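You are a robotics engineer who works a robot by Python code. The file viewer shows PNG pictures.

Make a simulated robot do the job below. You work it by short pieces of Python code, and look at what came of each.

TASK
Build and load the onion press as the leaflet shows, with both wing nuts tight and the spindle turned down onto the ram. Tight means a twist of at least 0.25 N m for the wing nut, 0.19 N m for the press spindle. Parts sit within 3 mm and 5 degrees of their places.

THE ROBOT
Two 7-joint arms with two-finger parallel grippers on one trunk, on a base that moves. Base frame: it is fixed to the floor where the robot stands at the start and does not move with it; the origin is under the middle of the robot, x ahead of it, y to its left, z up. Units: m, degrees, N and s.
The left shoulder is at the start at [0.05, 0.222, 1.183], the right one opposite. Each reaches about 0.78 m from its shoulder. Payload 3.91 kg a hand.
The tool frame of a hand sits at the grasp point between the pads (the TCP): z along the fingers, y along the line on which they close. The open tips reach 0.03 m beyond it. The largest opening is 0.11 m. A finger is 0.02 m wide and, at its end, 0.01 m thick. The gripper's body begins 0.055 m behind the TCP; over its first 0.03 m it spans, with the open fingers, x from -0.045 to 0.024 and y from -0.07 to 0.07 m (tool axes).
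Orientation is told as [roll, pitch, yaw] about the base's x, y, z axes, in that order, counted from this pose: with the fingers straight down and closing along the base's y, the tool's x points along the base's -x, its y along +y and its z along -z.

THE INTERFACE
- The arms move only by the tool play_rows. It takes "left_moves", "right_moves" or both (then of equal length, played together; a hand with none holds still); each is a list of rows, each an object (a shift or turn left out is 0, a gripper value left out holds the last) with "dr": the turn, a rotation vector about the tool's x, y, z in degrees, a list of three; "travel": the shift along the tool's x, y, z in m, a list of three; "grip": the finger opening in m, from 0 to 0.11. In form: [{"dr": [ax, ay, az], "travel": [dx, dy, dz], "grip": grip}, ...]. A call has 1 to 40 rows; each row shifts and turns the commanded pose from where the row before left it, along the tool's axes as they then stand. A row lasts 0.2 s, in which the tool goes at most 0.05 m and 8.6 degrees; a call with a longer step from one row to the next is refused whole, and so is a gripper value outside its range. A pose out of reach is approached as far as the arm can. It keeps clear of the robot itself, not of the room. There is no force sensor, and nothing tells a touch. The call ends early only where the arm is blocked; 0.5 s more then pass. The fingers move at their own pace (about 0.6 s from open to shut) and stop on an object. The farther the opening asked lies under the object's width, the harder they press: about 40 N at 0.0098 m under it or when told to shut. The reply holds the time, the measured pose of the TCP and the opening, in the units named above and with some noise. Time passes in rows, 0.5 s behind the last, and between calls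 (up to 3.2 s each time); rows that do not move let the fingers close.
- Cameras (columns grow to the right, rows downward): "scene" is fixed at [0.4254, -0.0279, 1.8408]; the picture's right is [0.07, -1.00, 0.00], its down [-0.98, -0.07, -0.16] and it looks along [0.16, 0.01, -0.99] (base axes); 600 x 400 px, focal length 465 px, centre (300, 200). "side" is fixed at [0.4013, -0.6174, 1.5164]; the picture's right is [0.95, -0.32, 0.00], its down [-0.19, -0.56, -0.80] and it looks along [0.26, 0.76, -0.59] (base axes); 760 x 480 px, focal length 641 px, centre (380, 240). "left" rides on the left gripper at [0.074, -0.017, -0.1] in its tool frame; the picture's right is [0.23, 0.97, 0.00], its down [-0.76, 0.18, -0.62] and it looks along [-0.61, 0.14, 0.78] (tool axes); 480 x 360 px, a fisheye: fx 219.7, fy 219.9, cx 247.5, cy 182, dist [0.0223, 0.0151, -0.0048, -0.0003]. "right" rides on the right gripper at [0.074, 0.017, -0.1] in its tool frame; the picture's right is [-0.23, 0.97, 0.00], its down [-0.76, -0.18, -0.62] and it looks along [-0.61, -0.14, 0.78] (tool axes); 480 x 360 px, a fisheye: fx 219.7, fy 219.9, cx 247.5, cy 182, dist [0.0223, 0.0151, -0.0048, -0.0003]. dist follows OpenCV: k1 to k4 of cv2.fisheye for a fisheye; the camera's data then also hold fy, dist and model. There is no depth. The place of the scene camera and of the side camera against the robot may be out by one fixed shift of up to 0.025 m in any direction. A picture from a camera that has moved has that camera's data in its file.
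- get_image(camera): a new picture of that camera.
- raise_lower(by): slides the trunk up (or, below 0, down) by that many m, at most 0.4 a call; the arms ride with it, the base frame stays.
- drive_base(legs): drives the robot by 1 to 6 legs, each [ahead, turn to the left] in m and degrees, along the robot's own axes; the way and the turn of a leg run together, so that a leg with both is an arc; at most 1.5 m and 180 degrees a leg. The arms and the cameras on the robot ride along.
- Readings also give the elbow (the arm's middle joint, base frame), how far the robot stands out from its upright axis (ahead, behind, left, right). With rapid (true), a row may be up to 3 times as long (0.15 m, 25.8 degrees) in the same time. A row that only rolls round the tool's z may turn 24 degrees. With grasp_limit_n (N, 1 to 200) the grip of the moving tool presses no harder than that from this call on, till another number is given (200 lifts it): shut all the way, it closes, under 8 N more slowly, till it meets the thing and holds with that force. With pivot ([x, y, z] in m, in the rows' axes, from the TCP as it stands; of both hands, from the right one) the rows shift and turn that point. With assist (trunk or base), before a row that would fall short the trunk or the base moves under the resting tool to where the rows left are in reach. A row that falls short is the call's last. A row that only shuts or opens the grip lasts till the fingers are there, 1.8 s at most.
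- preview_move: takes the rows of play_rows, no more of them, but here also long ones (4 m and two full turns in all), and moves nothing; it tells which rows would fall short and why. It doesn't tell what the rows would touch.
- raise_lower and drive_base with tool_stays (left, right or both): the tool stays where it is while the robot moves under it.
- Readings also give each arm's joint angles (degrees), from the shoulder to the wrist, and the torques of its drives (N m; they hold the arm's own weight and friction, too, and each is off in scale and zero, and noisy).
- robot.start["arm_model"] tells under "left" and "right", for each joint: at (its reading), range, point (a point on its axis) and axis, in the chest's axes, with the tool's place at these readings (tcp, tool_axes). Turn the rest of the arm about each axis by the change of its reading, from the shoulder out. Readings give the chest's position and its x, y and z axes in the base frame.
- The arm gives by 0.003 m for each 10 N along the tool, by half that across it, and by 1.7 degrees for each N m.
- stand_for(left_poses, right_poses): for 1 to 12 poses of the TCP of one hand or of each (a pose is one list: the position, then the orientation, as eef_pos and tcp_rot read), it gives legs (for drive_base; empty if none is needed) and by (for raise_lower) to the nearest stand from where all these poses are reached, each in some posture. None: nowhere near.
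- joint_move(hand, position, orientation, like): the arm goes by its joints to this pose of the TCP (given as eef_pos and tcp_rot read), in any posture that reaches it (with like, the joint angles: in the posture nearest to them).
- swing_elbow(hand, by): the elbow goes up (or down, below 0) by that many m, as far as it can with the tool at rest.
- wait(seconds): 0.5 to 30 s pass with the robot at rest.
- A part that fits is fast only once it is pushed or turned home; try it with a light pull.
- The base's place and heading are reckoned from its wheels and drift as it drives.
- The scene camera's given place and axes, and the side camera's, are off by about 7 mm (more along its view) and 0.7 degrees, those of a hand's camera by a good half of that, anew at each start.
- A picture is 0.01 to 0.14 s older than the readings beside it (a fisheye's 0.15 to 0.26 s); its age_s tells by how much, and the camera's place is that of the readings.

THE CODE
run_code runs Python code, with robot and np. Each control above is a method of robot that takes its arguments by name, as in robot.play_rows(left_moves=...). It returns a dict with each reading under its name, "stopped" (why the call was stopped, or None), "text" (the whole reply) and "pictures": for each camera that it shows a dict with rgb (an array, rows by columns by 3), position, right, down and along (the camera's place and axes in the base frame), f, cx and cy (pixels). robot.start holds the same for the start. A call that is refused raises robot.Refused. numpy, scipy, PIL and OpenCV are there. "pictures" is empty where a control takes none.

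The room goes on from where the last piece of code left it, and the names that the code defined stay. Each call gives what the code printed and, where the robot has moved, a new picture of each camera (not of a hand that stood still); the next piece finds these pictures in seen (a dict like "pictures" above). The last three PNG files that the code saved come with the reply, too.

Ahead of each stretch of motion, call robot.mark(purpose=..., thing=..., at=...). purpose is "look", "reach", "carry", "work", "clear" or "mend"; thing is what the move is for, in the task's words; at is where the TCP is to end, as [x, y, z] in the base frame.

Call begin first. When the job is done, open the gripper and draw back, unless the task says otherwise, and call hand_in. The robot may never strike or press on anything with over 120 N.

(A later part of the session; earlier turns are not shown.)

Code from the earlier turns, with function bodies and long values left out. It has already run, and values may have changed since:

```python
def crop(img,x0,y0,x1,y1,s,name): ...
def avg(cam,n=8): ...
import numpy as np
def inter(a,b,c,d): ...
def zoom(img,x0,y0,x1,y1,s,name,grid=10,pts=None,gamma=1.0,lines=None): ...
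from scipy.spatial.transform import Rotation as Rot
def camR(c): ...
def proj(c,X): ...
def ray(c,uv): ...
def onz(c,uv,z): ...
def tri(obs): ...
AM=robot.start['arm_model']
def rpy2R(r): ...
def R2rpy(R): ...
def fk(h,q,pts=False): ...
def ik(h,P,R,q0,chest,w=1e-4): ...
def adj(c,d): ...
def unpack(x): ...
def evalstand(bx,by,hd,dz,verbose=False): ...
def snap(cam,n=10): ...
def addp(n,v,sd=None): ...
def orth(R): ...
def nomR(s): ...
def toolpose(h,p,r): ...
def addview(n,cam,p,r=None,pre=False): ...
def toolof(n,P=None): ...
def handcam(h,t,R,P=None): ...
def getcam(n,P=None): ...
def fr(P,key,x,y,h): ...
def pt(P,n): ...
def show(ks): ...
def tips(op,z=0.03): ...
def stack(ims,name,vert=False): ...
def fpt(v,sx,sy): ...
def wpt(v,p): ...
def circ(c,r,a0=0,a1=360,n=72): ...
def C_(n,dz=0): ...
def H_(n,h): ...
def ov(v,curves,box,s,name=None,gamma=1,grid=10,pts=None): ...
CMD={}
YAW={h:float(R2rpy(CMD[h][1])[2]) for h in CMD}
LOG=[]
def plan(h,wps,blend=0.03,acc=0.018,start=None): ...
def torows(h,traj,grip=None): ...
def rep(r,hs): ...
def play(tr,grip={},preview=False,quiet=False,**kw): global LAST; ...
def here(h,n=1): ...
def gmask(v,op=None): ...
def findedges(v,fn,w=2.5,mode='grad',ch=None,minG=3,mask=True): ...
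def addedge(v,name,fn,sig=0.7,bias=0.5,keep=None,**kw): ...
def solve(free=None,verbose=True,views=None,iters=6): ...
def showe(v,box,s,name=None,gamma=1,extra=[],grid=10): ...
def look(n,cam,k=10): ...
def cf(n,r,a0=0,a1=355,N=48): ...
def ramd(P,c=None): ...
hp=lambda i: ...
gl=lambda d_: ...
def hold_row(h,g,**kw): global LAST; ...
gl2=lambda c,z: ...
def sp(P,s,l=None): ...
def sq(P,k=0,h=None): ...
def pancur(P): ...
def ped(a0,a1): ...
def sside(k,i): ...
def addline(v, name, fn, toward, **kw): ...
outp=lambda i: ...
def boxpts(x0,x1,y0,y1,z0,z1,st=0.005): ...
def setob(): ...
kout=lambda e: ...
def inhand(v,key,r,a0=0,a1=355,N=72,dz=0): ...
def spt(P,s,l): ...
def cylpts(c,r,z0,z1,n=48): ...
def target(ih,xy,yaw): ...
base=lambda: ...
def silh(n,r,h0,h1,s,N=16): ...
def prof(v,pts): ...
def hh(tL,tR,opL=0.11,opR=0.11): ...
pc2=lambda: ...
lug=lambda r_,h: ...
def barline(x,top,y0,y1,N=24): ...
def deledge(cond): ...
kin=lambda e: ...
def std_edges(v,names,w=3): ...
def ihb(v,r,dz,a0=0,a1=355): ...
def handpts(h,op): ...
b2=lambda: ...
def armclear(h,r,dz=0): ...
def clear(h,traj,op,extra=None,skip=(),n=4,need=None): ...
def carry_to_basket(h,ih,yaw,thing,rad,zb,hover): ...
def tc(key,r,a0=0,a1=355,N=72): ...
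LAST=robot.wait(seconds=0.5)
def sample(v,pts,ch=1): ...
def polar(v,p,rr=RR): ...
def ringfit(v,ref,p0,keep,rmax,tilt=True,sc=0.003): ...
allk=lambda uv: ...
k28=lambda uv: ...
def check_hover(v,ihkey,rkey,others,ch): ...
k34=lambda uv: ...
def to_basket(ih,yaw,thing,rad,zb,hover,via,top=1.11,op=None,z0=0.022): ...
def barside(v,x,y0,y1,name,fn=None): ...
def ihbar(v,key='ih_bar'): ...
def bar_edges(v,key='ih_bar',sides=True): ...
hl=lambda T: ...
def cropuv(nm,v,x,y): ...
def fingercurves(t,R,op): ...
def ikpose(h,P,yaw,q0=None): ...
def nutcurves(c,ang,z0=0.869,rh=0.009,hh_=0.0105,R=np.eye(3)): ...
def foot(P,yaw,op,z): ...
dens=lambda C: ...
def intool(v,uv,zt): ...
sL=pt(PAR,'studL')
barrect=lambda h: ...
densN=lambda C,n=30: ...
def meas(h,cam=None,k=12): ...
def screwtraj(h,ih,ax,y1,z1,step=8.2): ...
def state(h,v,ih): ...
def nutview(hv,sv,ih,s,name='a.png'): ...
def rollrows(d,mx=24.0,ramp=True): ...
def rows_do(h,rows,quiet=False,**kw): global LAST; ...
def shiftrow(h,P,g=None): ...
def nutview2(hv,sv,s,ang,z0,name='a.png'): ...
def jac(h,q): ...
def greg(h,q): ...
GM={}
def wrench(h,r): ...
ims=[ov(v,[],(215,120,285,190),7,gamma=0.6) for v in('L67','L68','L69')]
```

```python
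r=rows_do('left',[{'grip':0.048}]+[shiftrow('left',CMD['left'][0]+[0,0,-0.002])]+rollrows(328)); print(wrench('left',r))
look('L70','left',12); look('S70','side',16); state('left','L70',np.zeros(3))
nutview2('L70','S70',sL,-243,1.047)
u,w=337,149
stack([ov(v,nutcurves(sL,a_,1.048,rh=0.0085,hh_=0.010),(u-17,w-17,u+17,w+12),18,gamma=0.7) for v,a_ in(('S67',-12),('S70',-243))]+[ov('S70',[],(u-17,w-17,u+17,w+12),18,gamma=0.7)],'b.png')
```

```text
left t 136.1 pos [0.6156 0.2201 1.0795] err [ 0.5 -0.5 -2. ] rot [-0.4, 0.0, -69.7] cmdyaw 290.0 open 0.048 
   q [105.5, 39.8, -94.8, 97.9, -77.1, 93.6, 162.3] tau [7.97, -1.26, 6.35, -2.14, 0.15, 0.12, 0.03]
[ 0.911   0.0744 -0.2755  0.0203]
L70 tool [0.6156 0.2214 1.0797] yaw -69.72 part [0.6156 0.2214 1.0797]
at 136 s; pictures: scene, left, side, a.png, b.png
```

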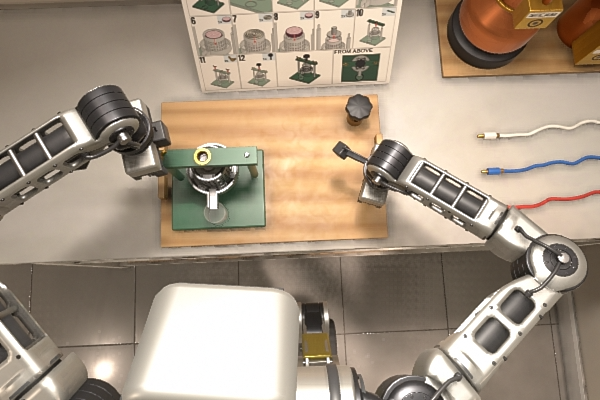

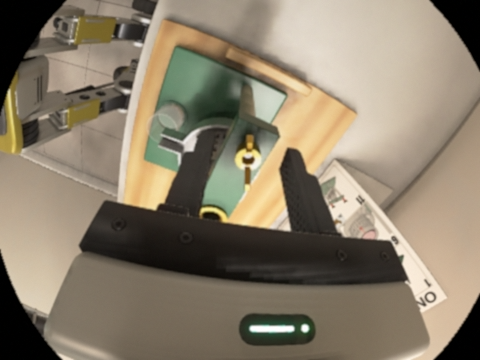

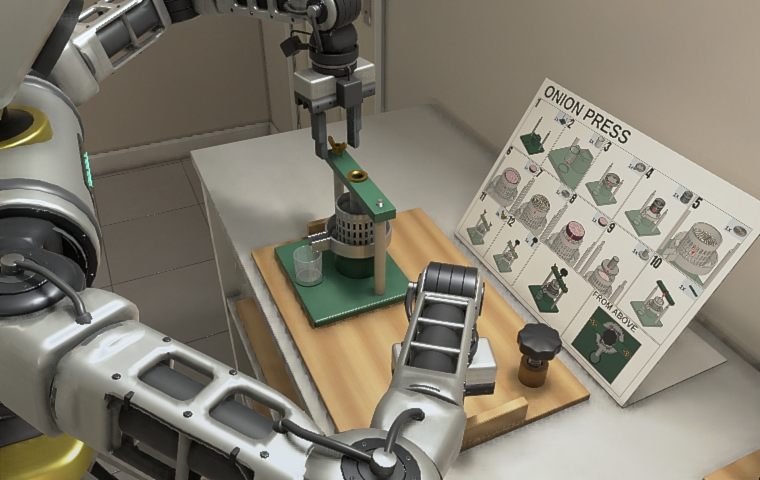

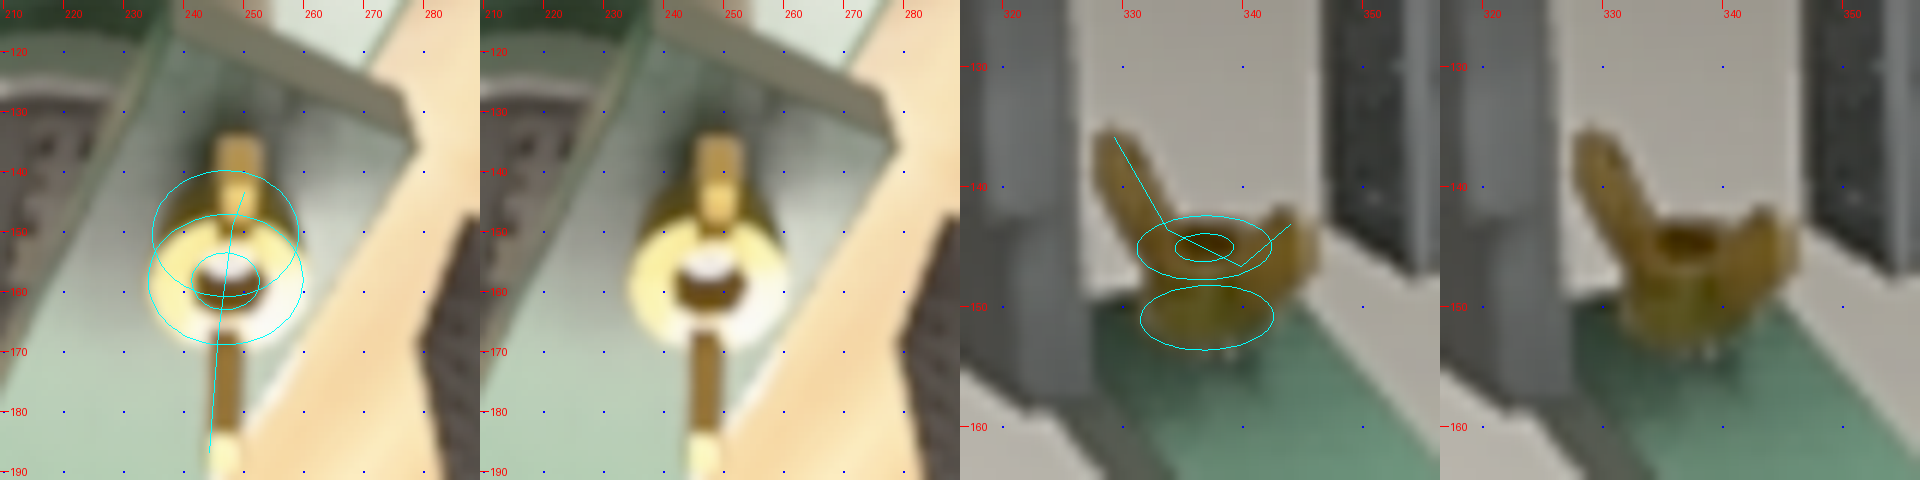

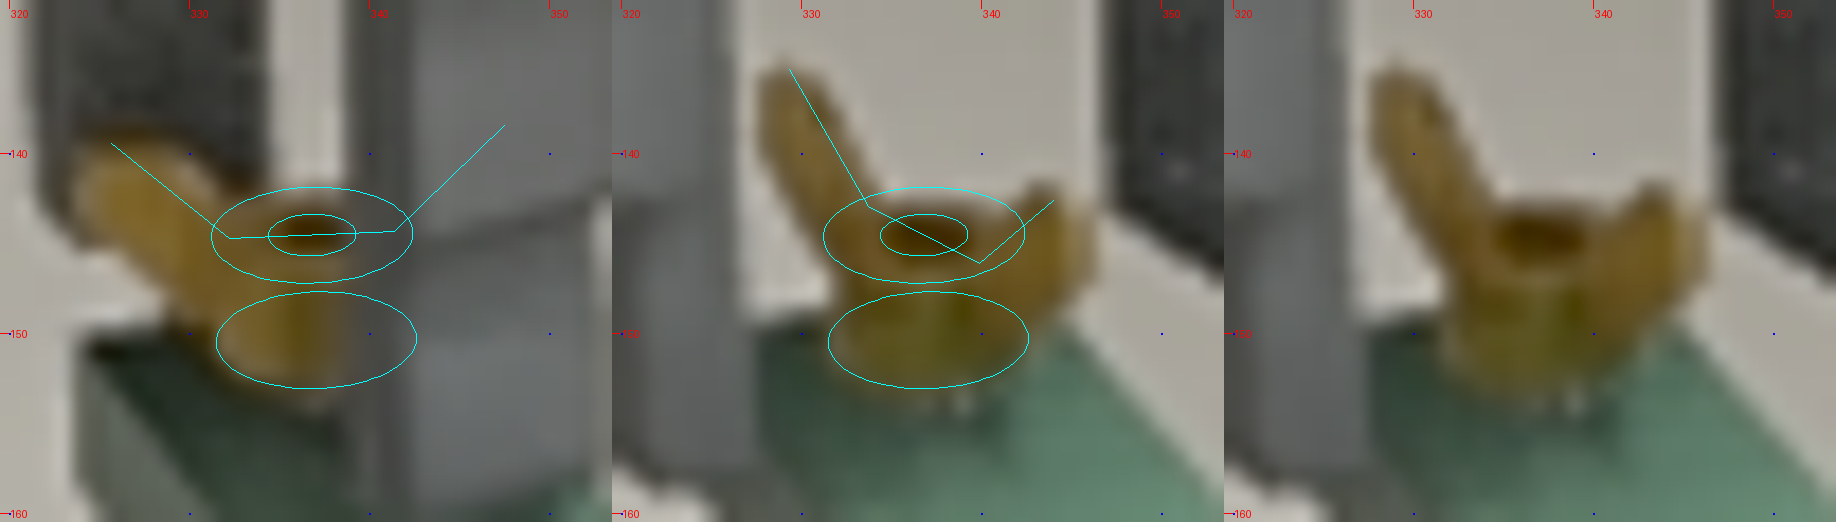

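```python
r=rows_do('left',[{'grip':0.008},shiftrow('left',CMD['left'][0]+[-0.0002,0,-0.003])]); print(wrench('left',r))
look('L71','left',8); state('left','L71',np.zeros(3))
r=rows_do('left',rollrows(-328)); print(wrench('left',r))
look('L72','left',12); look('S72','side',12); state('left','L72',np.zeros(3))
nutview2('L72','S72',sL,-243-328,1.0465)
ims=[ov(v,[],(215,120,285,190),7,gamma=0.6) for v in('L70','L71','L72')]; stack(ims,'b.png')
```

```text
left t 137.0 pos [0.6154 0.2204 1.0804] err [ 0.5 -0.2  1.9] rot [-0.4, -0.1, -69.8] cmdyaw 290.0 open 0.0154 
   q [105.4, 39.8, -94.7, 98.1, -77.1, 93.6, 162.3] tau [6.44, -0.69, 5.53, -2.04, -0.22, -0.37, 0.11]
[-2.0902  0.8403  4.0466 -0.0608]
L71 tool [0.6157 0.2214 1.0804] yaw -69.81 part [0.6157 0.2214 1.0804]
left t 140.4 pos [0.614  0.2201 1.0783] err [-0.9 -0.5 -0.2] rot [-0.2, -0.2, -38.0] cmdyaw -38.0 open 0.0147 
   q [93.9, 39.6, -79.8, 98.6, -85.0, 101.9, -164.1] tau [7.31, -0.25, 5.8, -0.82, -0.12, 0.01, 0.04]
[-0.5333 -0.4706  1.6201  0.0171]
L72 tool [0.6142 0.2212 1.078 ] yaw -37.96 part [0.6142 0.2212 1.078 ]
at 140 s; pictures: scene, left, side, a.png, b.png
```

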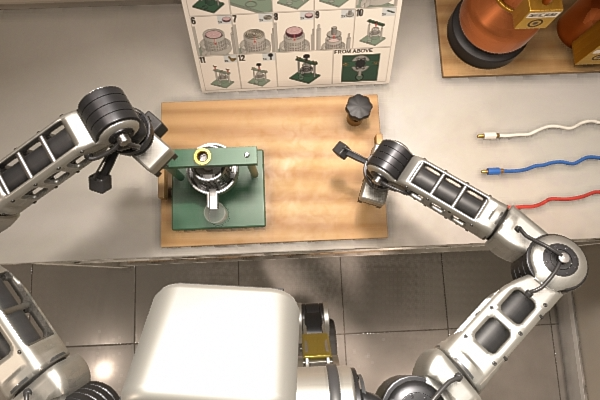

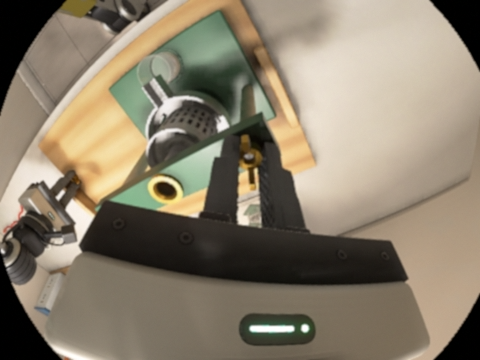

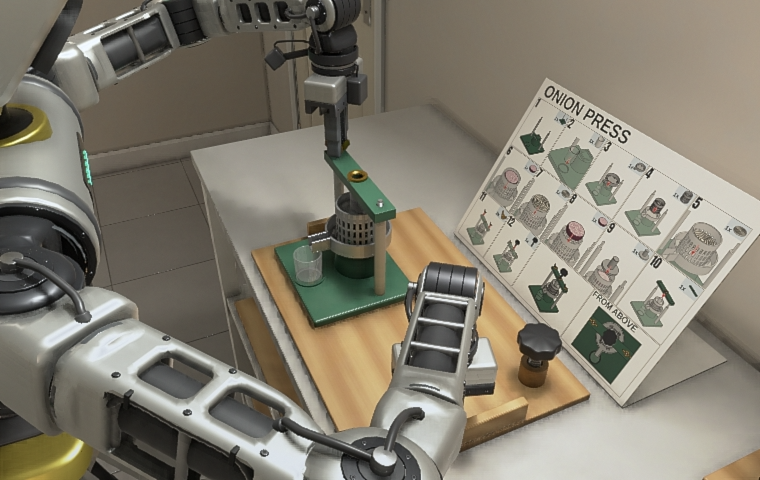

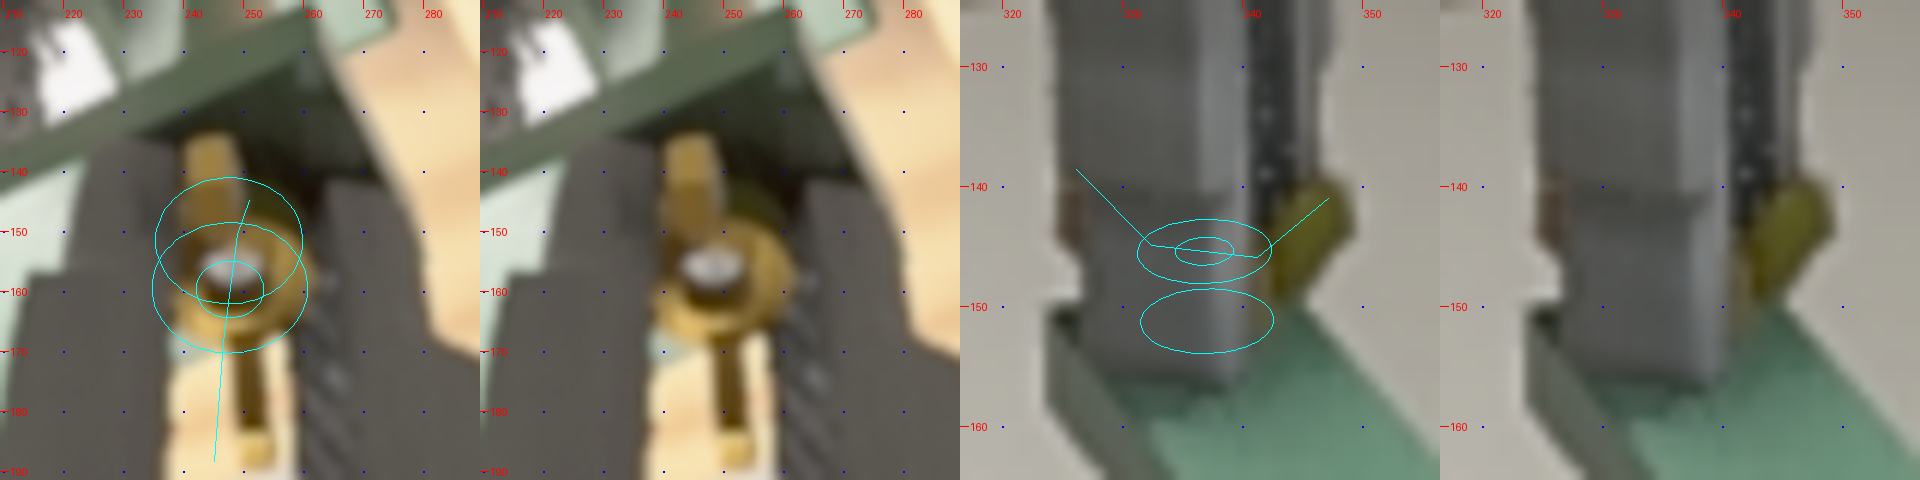

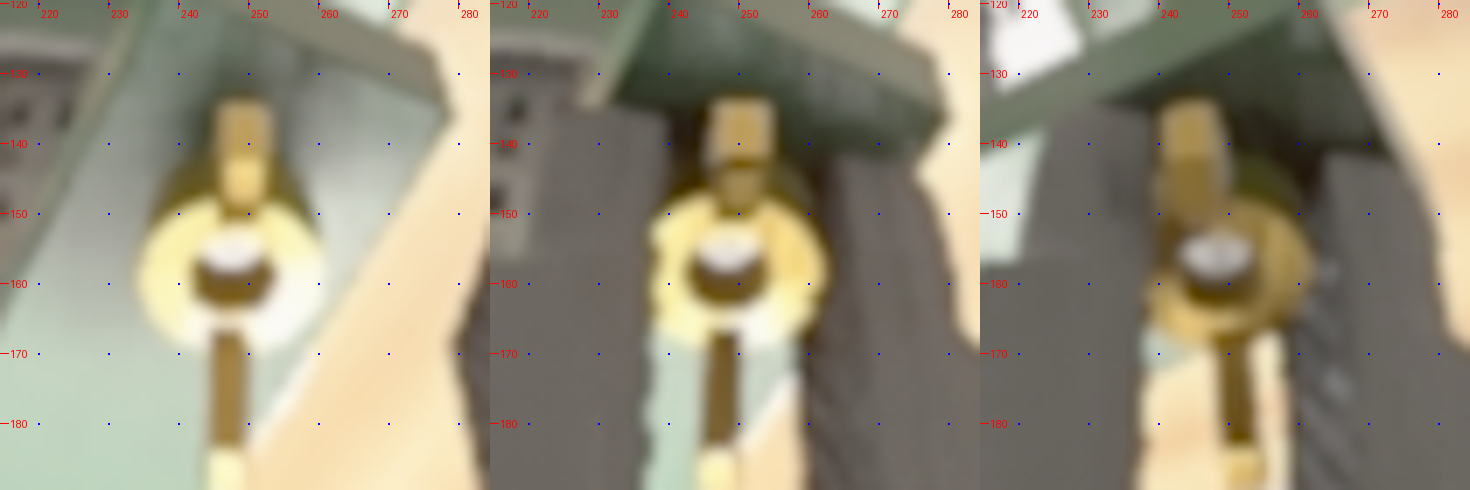

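```python
r=rows_do('left',[shiftrow('left',CMD['left'][0]+[0,0,0.0015],0.048),{},shiftrow('left',CMD['left'][0]+[0,0,0.0015])]+rollrows(223)+[{'grip':0.008},shiftrow('left',CMD['left'][0]+[0,0,-0.002])]); print(wrench('left',r))
look('L73','left',8); state('left','L73',np.zeros(3))
r=rows_do('left',rollrows(-120)); print(wrench('left',r))
look('L74','left',12); look('S74','side',12); state('left','L74',np.zeros(3))
nutview2('L74','S74',sL,-18-120,1.0447)
ims=[ov(v,[],(215,120,285,190),7,gamma=0.6) for v in('L73','L74')]; stack(ims,'b.png')
```

```text
left t 144.5 pos [0.6153 0.2202 1.08  ] err [ 0.4 -0.4  0.5] rot [0.2, 0.0, -174.7] cmdyaw 185.0 open 0.0147 
   q [101.0, 40.0, -88.5, 98.3, -80.3, 97.0, 58.2] tau [6.93, -0.67, 5.91, -1.65, 0.05, -0.17, 0.02]
[0.1471 0.6336 2.3553 0.0266]
L73 tool [0.6161 0.2198 1.0796] yaw -174.69 part [0.6161 0.2198 1.0796]
left t 146.1 pos [0.6149 0.2198 1.0796] err [ 0.  -0.8  0.1] rot [0.2, 0.0, 65.2] cmdyaw 65.0 open 0.0147 
   q [97.7, 39.6, -84.2, 98.2, -82.4, 99.9, -61.3] tau [6.88, -0.98, 5.94, -1.77, -0.08, 0.07, 0.02]
[-0.077  -0.9567  2.078   0.0354]
L74 tool [0.6147 0.2193 1.0795] yaw 65.2 part [0.6147 0.2193 1.0795]
at 146 s; pictures: scene, left, side, a.png, b.png
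```

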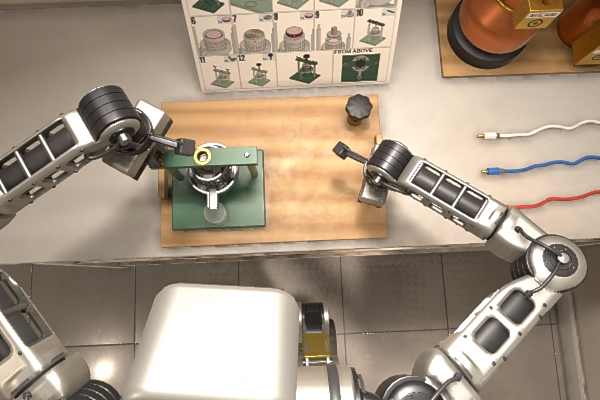

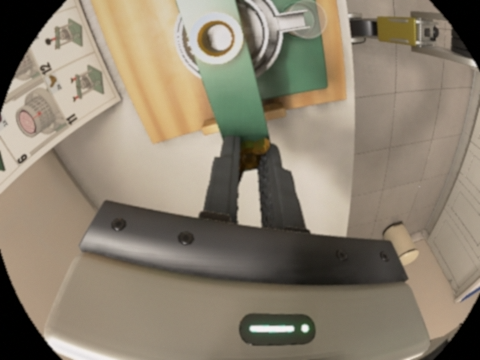

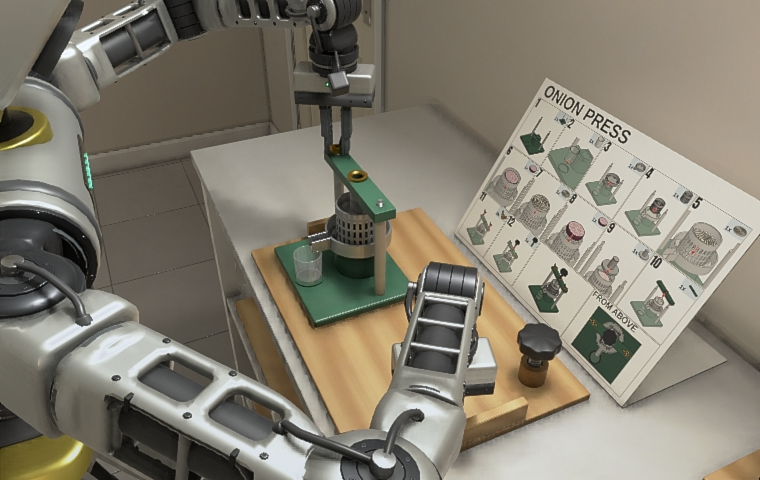

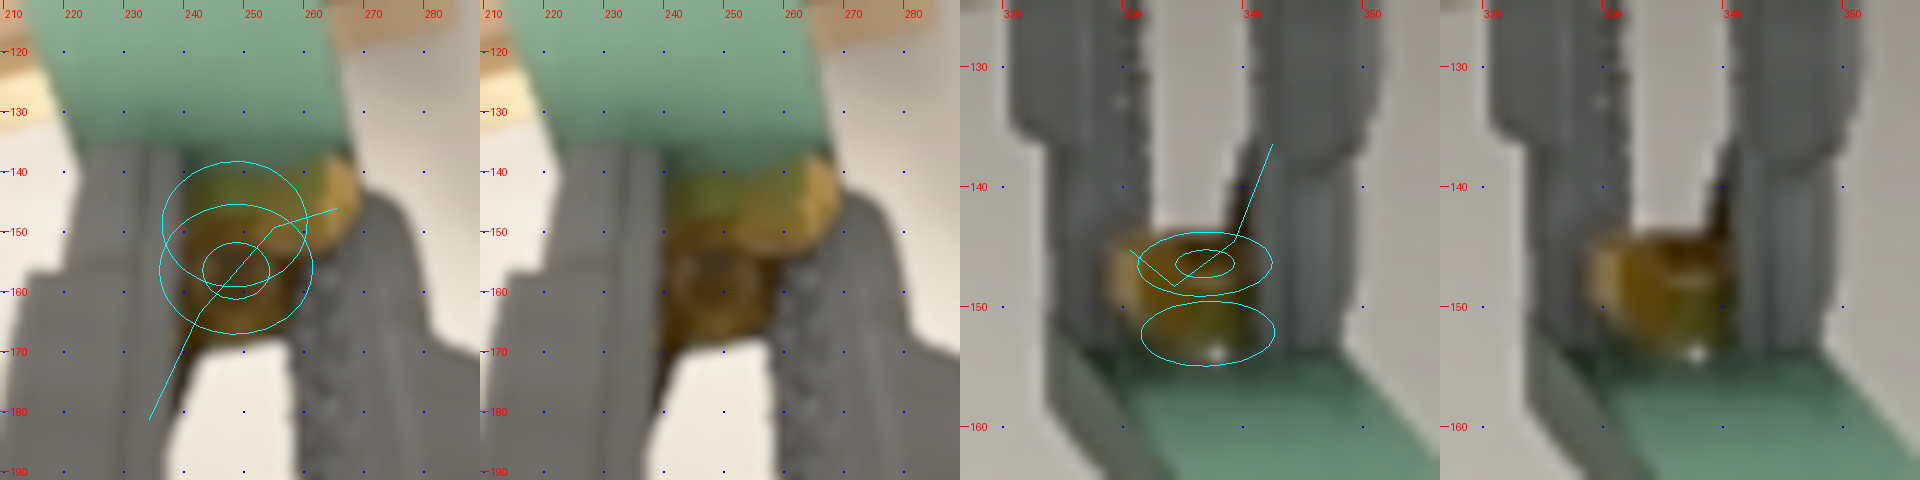

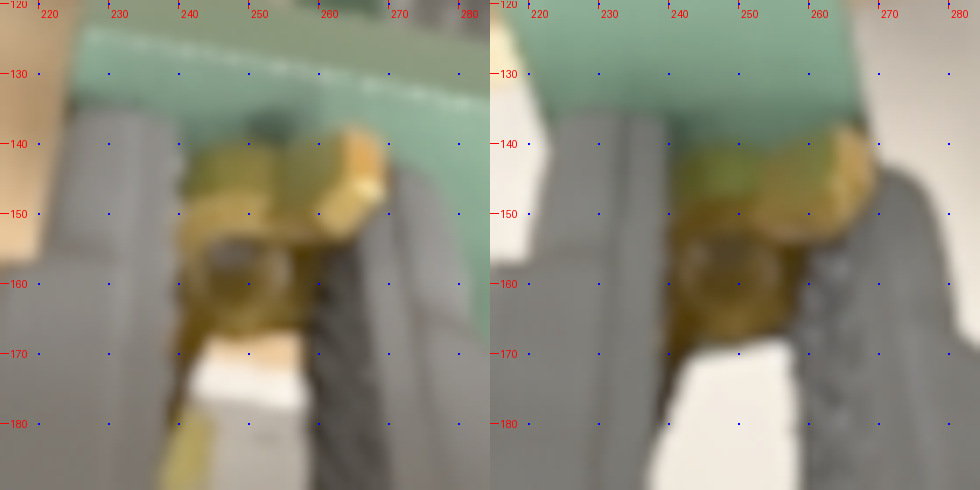

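```python
r=rows_do('left',rollrows(-103)); print(wrench('left',r))
assert abs(r['left_joint torques'][6])<0.15
r=rows_do('left',[shiftrow('left',CMD['left'][0]+[0,0,0.0005],0.048),{},{}]+rollrows(315)); print(wrench('left',r))
look('L75','left',12); look('S75','side',16); state('left','L75',np.zeros(3))
nutview2('L75','S75',sL,-18-223,1.0447)
stack([ov(v,nutcurves(sL,a_,1.048,rh=0.0085,hh_=0.010),(u-17,w-17,u+17,w+12),18,gamma=0.7) for v,a_ in(('S70',-243),('S75',-241))]+[ov('S75',[],(u-17,w-17,u+17,w+12),18,gamma=0.7)],'b.png')
```

```text
left t 147.6 pos [0.6143 0.2199 1.0797] err [-0.6 -0.7  0.2] rot [-0.1, 0.2, -38.2] cmdyaw -38.0 open 0.0147 
   q [94.6, 39.4, -80.2, 98.1, -84.4, 102.2, -164.5] tau [7.34, -0.46, 6.03, -2.1, -0.39, -0.36, 0.06]
[-2.9896  0.1635  1.9187 -0.0106]
left t 152.0 pos [0.6153 0.2195 1.0793] err [ 0.4 -1.1 -0.7] rot [-0.2, 0.0, -82.7] cmdyaw 277.0 open 0.048 
   q [105.5, 39.7, -94.7, 98.1, -77.3, 93.6, 149.6] tau [8.31, -1.07, 6.32, -2.82, 0.14, 0.11, 0.06]
[ 0.8366  0.0076 -0.8884 -0.0182]
L75 tool [0.6154 0.2202 1.079 ] yaw -82.73 part [0.6154 0.2202 1.079 ]
at 152 s; pictures: scene, left, side, a.png, b.png
```

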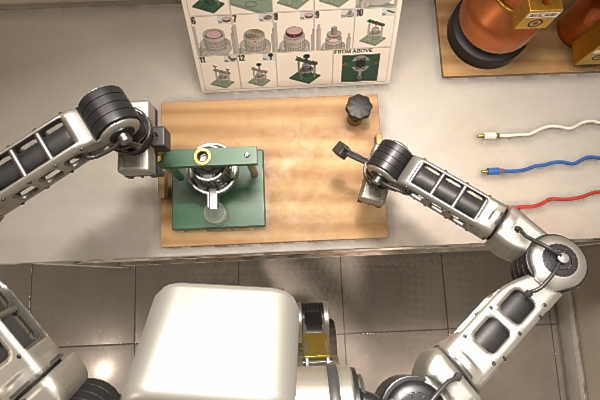

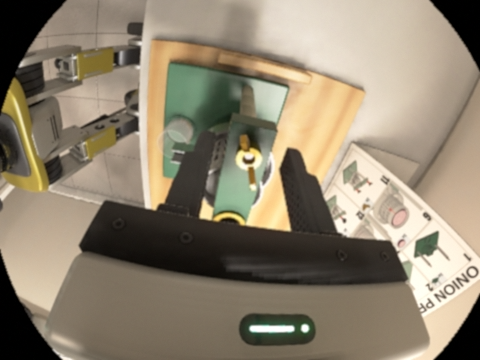

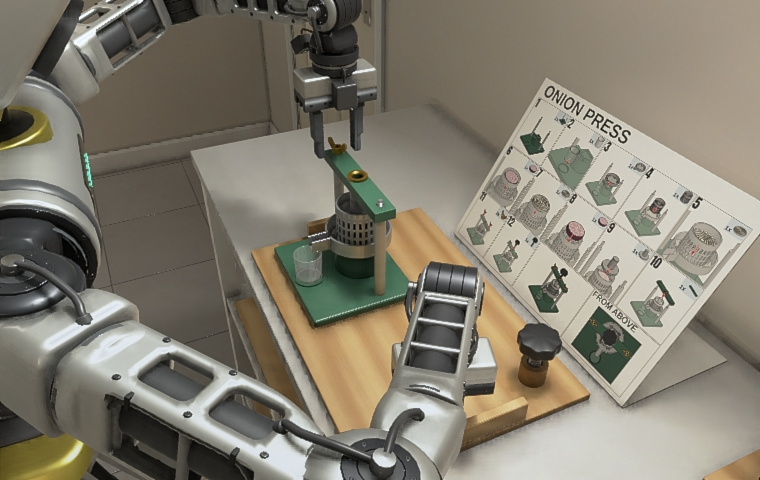

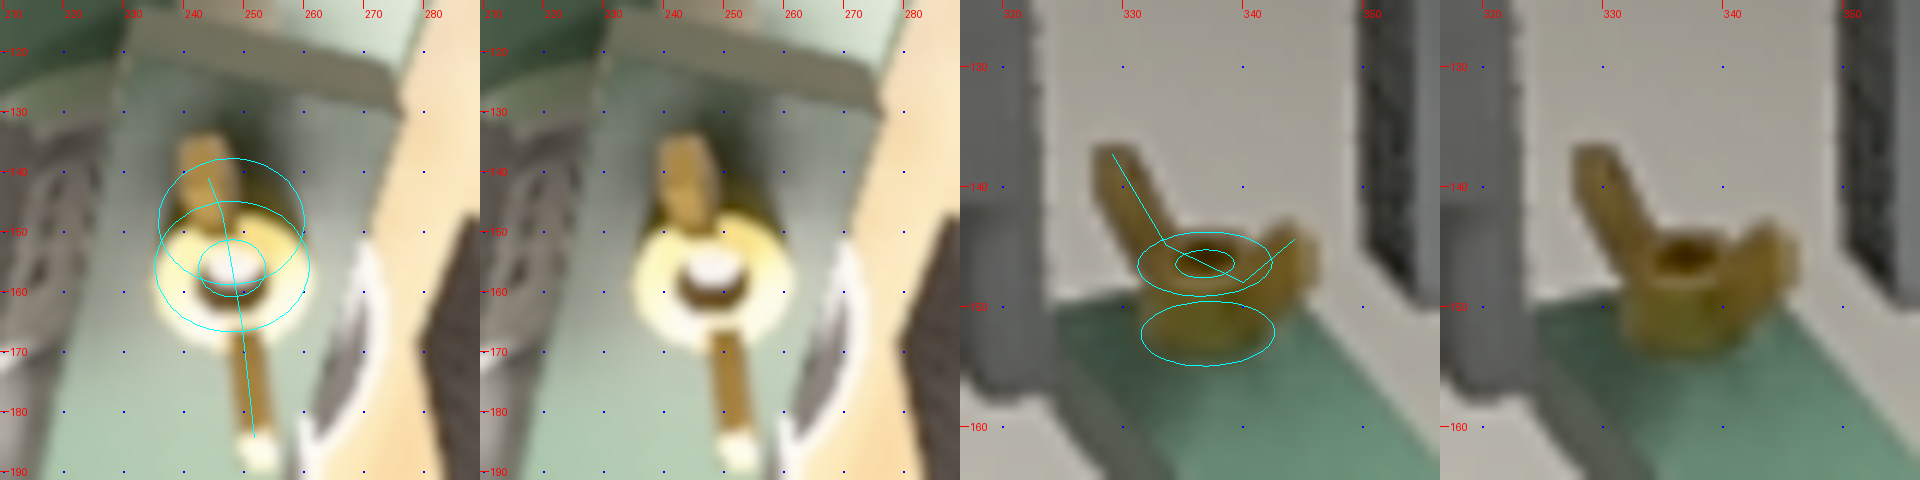

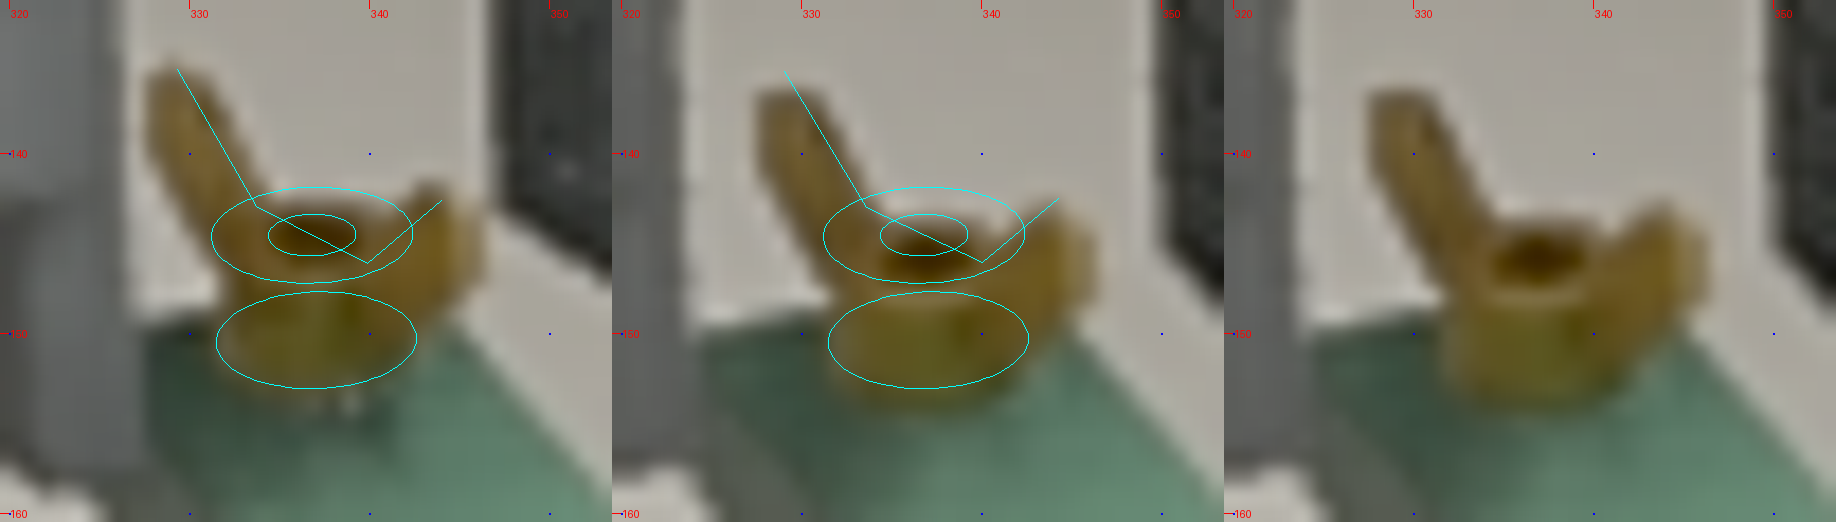

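```python
def stroke(h,d,dz=-0.0005,g=0.008):
    r=rows_do(h,[{'grip':g},shiftrow(h,CMD[h][0]+[0,0,dz])]+rollrows(-d)); print('   F',wrench(h,r).round(2)); return r
def back(h,d,dz=0,g=0.048):
    r=rows_do(h,[{'grip':g},shiftrow(h,CMD[h][0]+[0,0,dz])]+rollrows(d),quiet=True); print('   back',r[h+'_eef_pos'],r[h+'_opening'],YAW[h]); return r
r=stroke('left',315,-0.001); assert abs(r['left_joint torques'][6])<0.15
r=back('left',223)
r=stroke('left',223,-0.0007); assert abs(r['left_joint torques'][6])<0.15
r=back('left',315)
look('L76','left',12); look('S76','side',16); state('left','L76',np.zeros(3))
nutview2('L76','S76',sL,-241-538,1.0437)
stack([ov(v,nutcurves(sL,a_,1.0425,rh=0.0085,hh_=0.010),(u-17,w-17,u+17,w+12),18,gamma=0.7) for v,a_ in(('S75',-241),('S76',-239))]+[ov('S76',[],(u-17,w-17,u+17,w+12),18,gamma=0.7)],'b.png')
```

```text
left t 156.1 pos [0.615  0.2195 1.0781] err [ 0.1 -1.1 -0.9] rot [0.1, 0.0, -38.0] cmdyaw -38.0 open 0.0152 
   q [95.3, 39.4, -81.1, 98.3, -84.1, 101.6, -164.3] tau [7.33, -0.21, 6.07, -0.93, -0.1, -0.27, -0.02]
   F [-1.39  0.63  1.62  0.07]
   back [0.6151, 0.2195, 1.078] 0.0481 185.00000000000003
left t 162.5 pos [0.6148 0.2202 1.0773] err [-0.1 -0.4 -1. ] rot [-0.1, 0.3, -38.0] cmdyaw -38.0 open 0.015 
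   q [93.3, 39.5, -80.0, 98.6, -85.4, 101.8, -164.2] tau [6.95, -0.7, 5.7, -0.97, 0.1, 0.22, 0.0]
   F [ 0.94 -0.61  1.83  0.06]
   back [0.6148, 0.2201, 1.0768] 0.048 277.0
L76 tool [0.6152 0.2206 1.0767] yaw -82.66 part [0.6152 0.2206 1.0767]
at 166 s; pictures: scene, side, a.png, b.png
```

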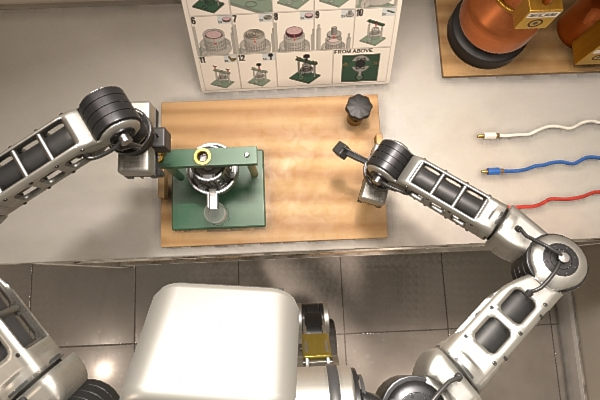

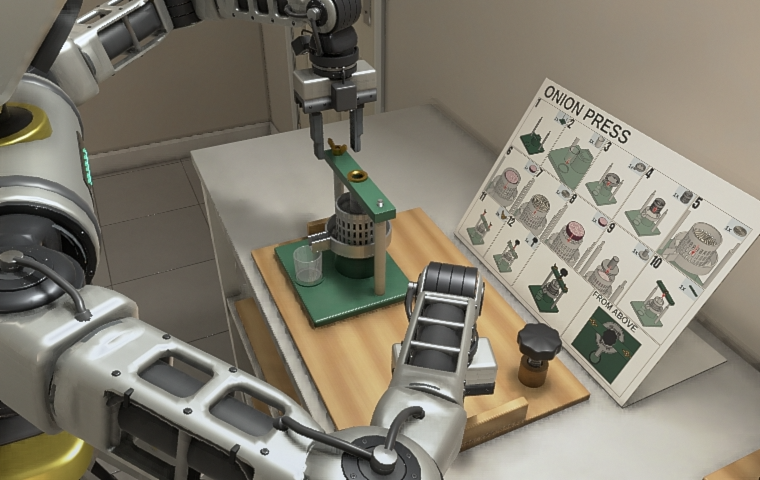

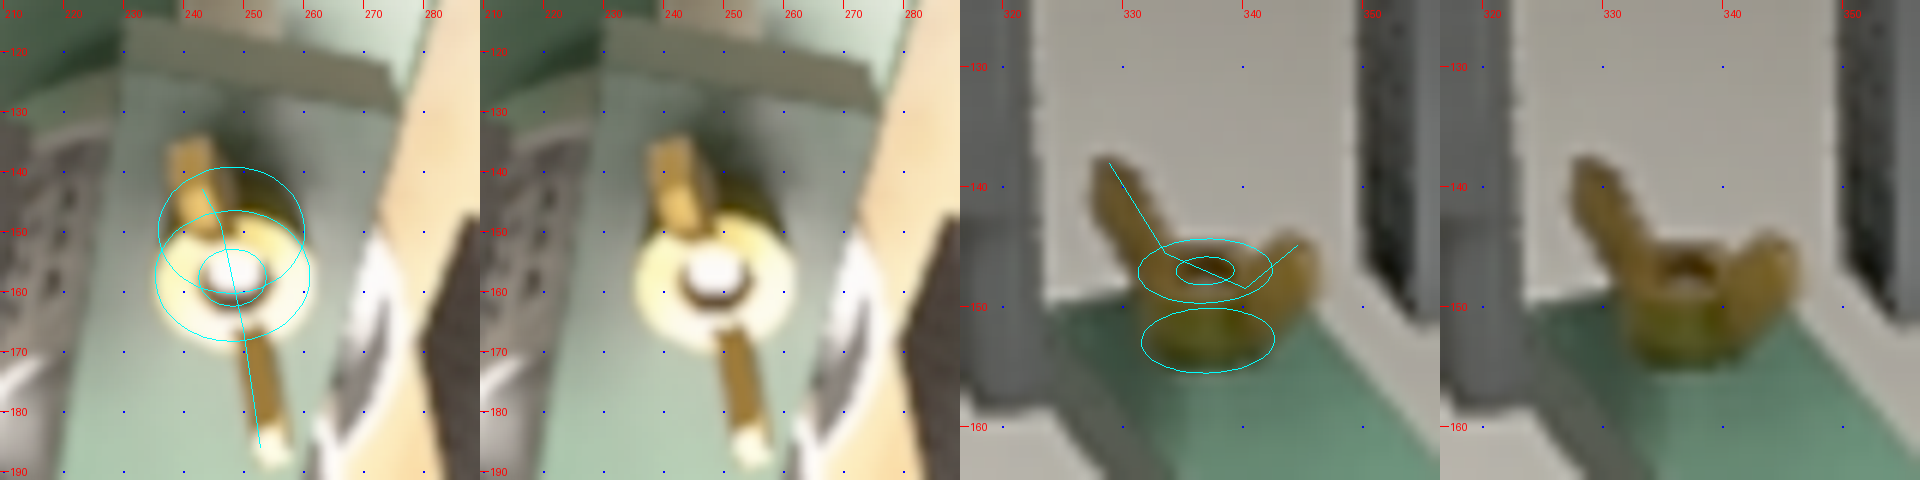

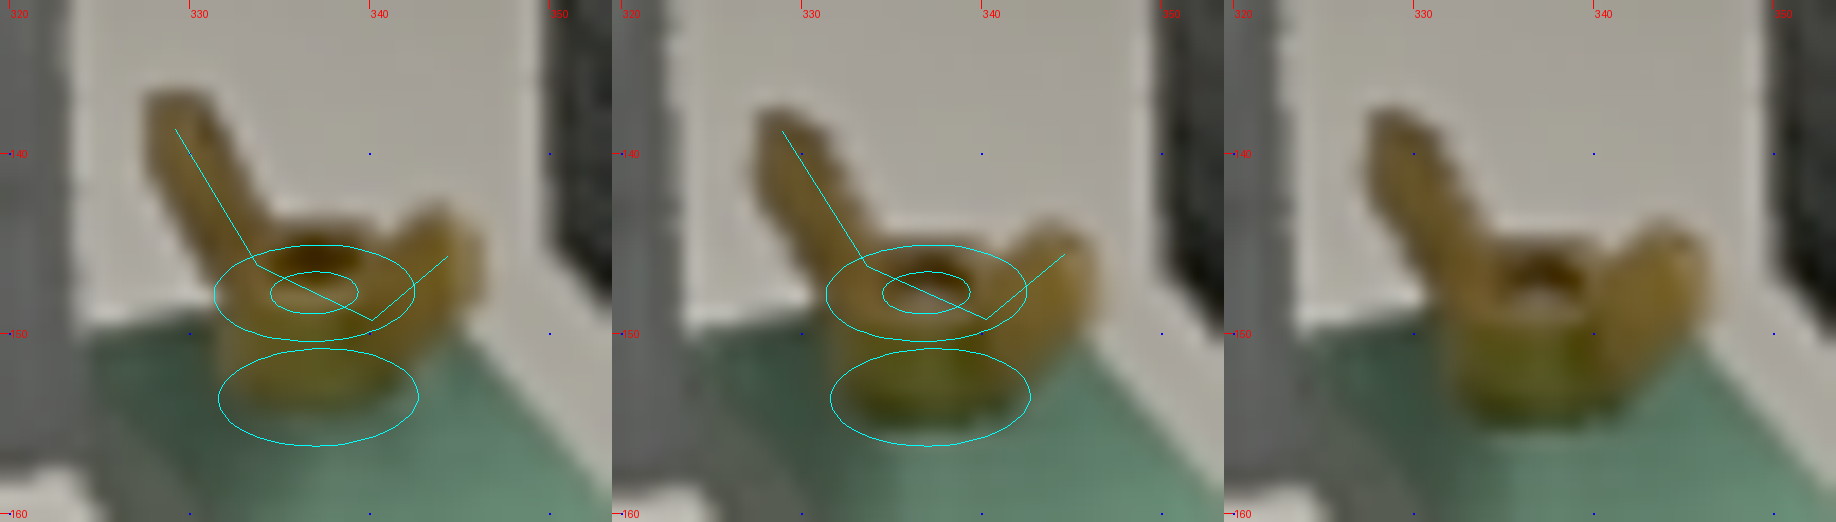

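```python
def feel(h,step,ymin,thr=0.16,mx=30):
    for i in range(mx):
        d=min(step,YAW[h]-ymin)
        if d<1: return False
        r=rows_do(h,[{'dr':[0,0,d/2]}]*2,quiet=True); q=r[h+'_joint torques'][6]; F=wrench(h,r)
        ye=(r[h+'_tcp_rot'][2]-YAW[h]+180)%360-180
        print('yaw %.0f err %.1f tau7 %.2f z %.4f op %.4f'%(YAW[h],ye,q,r[h+'_eef_pos'][2],r[h+'_opening']),F.round(2))
        if abs(F[3])>thr or r['stopped']: return True
r=stroke('left',170,0.0)
if abs(wrench('left',r)[3])<0.16: hit=feel('left',18,-38)
look('L77','left',12); look('S77','side',12)
nutview2('L77','S77',sL,YAW['left']+24,1.0428)
```

```text
left t 169.3 pos [0.6147 0.22   1.0774] err [-0.2 -0.6 -0.9] rot [0.0, -0.1, 107.2] cmdyaw 107.0 open 0.015 
   q [96.5, 39.9, -84.2, 98.8, -83.4, 99.2, -19.1] tau [8.41, -0.57, 6.51, -1.53, 0.04, -0.07, -0.08]
   F [ 0.17 -0.21 -0.84  0.13]
yaw 89 err 0.3 tau7 -0.14 z 1.0774 op 0.0150 [-0.09 -1.36 -0.85  0.2 ]
at 170 s; pictures: scene, left, side, a.png
```

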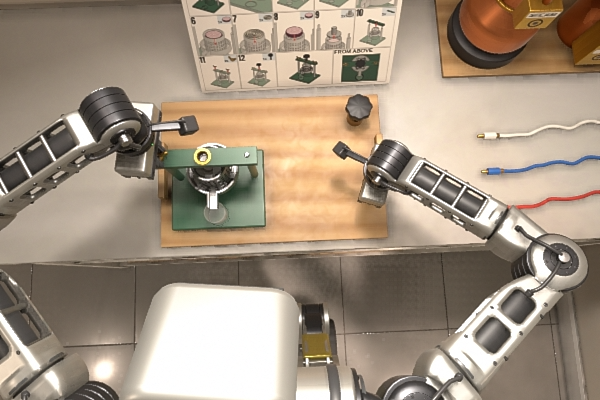

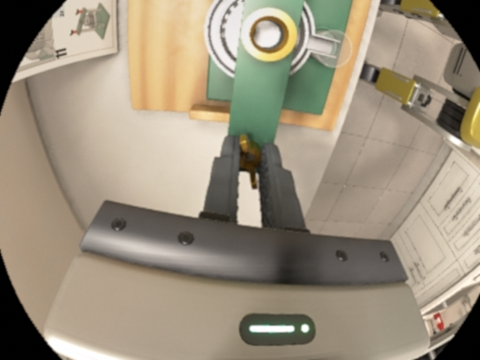

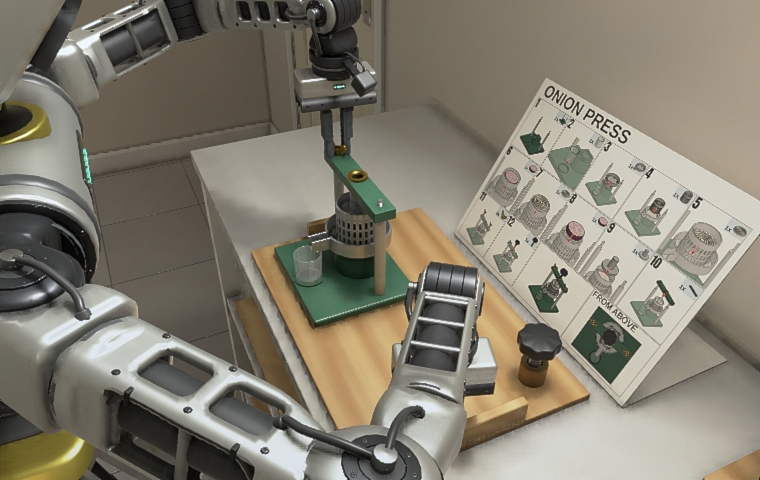

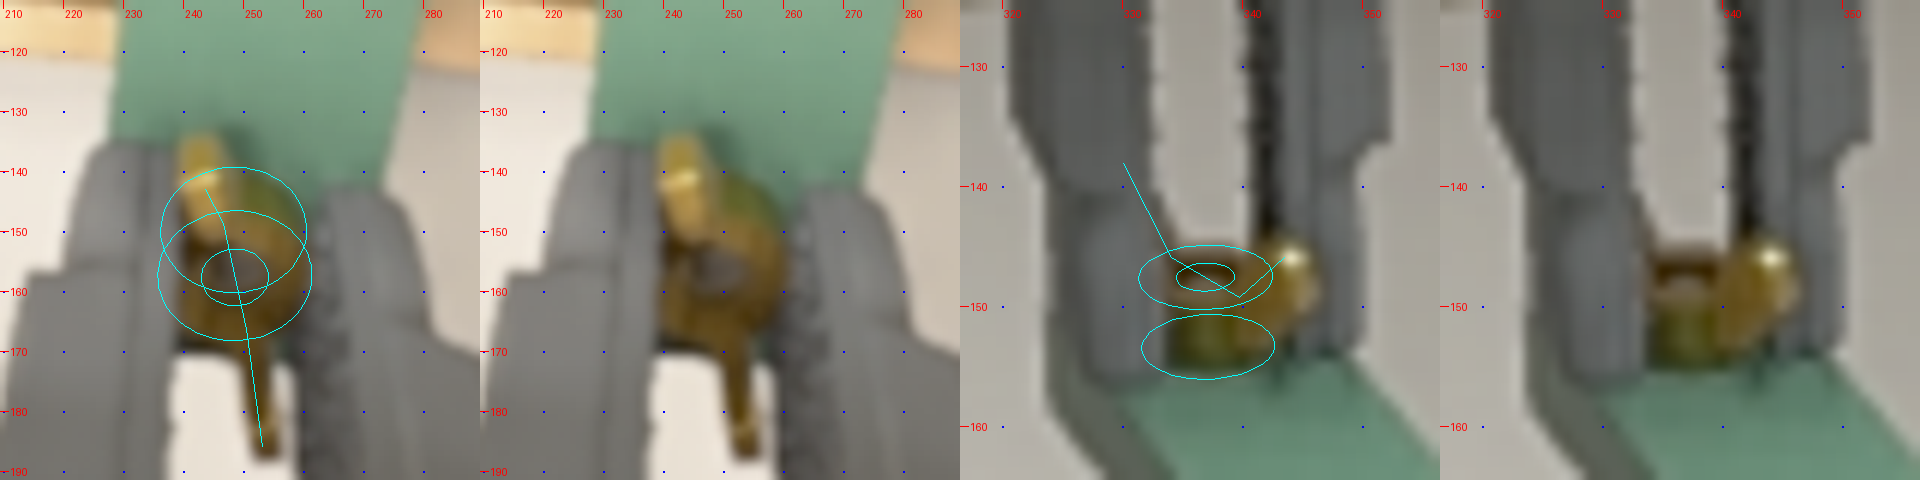

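```python
hit=feel('left',16,-38,thr=0.43)
look('L78','left',12); look('S78','side',12)
nutview2('L78','S78',sL,YAW['left']+24,1.0428)
```

```text
yaw 73 err 0.4 tau7 -0.06 z 1.0774 op 0.0151 [ 0.81 -1.05 -4.57  0.11]
yaw 57 err 0.2 tau7 -0.09 z 1.0774 op 0.0156 [-0.83 -1.52 -4.79  0.14]
yaw 41 err 0.4 tau7 -0.25 z 1.0774 op 0.0156 [-1.57 -1.81 -6.93  0.3 ]
yaw 25 err 0.9 tau7 -0.30 z 1.0775 op 0.0157 [-2.03 -1.91 -6.6   0.35]
yaw 9 err 0.9 tau7 -0.36 z 1.0775 op 0.0155 [-2.19 -1.86 -6.12  0.41]
yaw -7 err 1.0 tau7 -0.40 z 1.0775 op 0.0156 [-2.27 -2.18 -6.37  0.45]
at 175 s; pictures: scene, left, side, a.png
```

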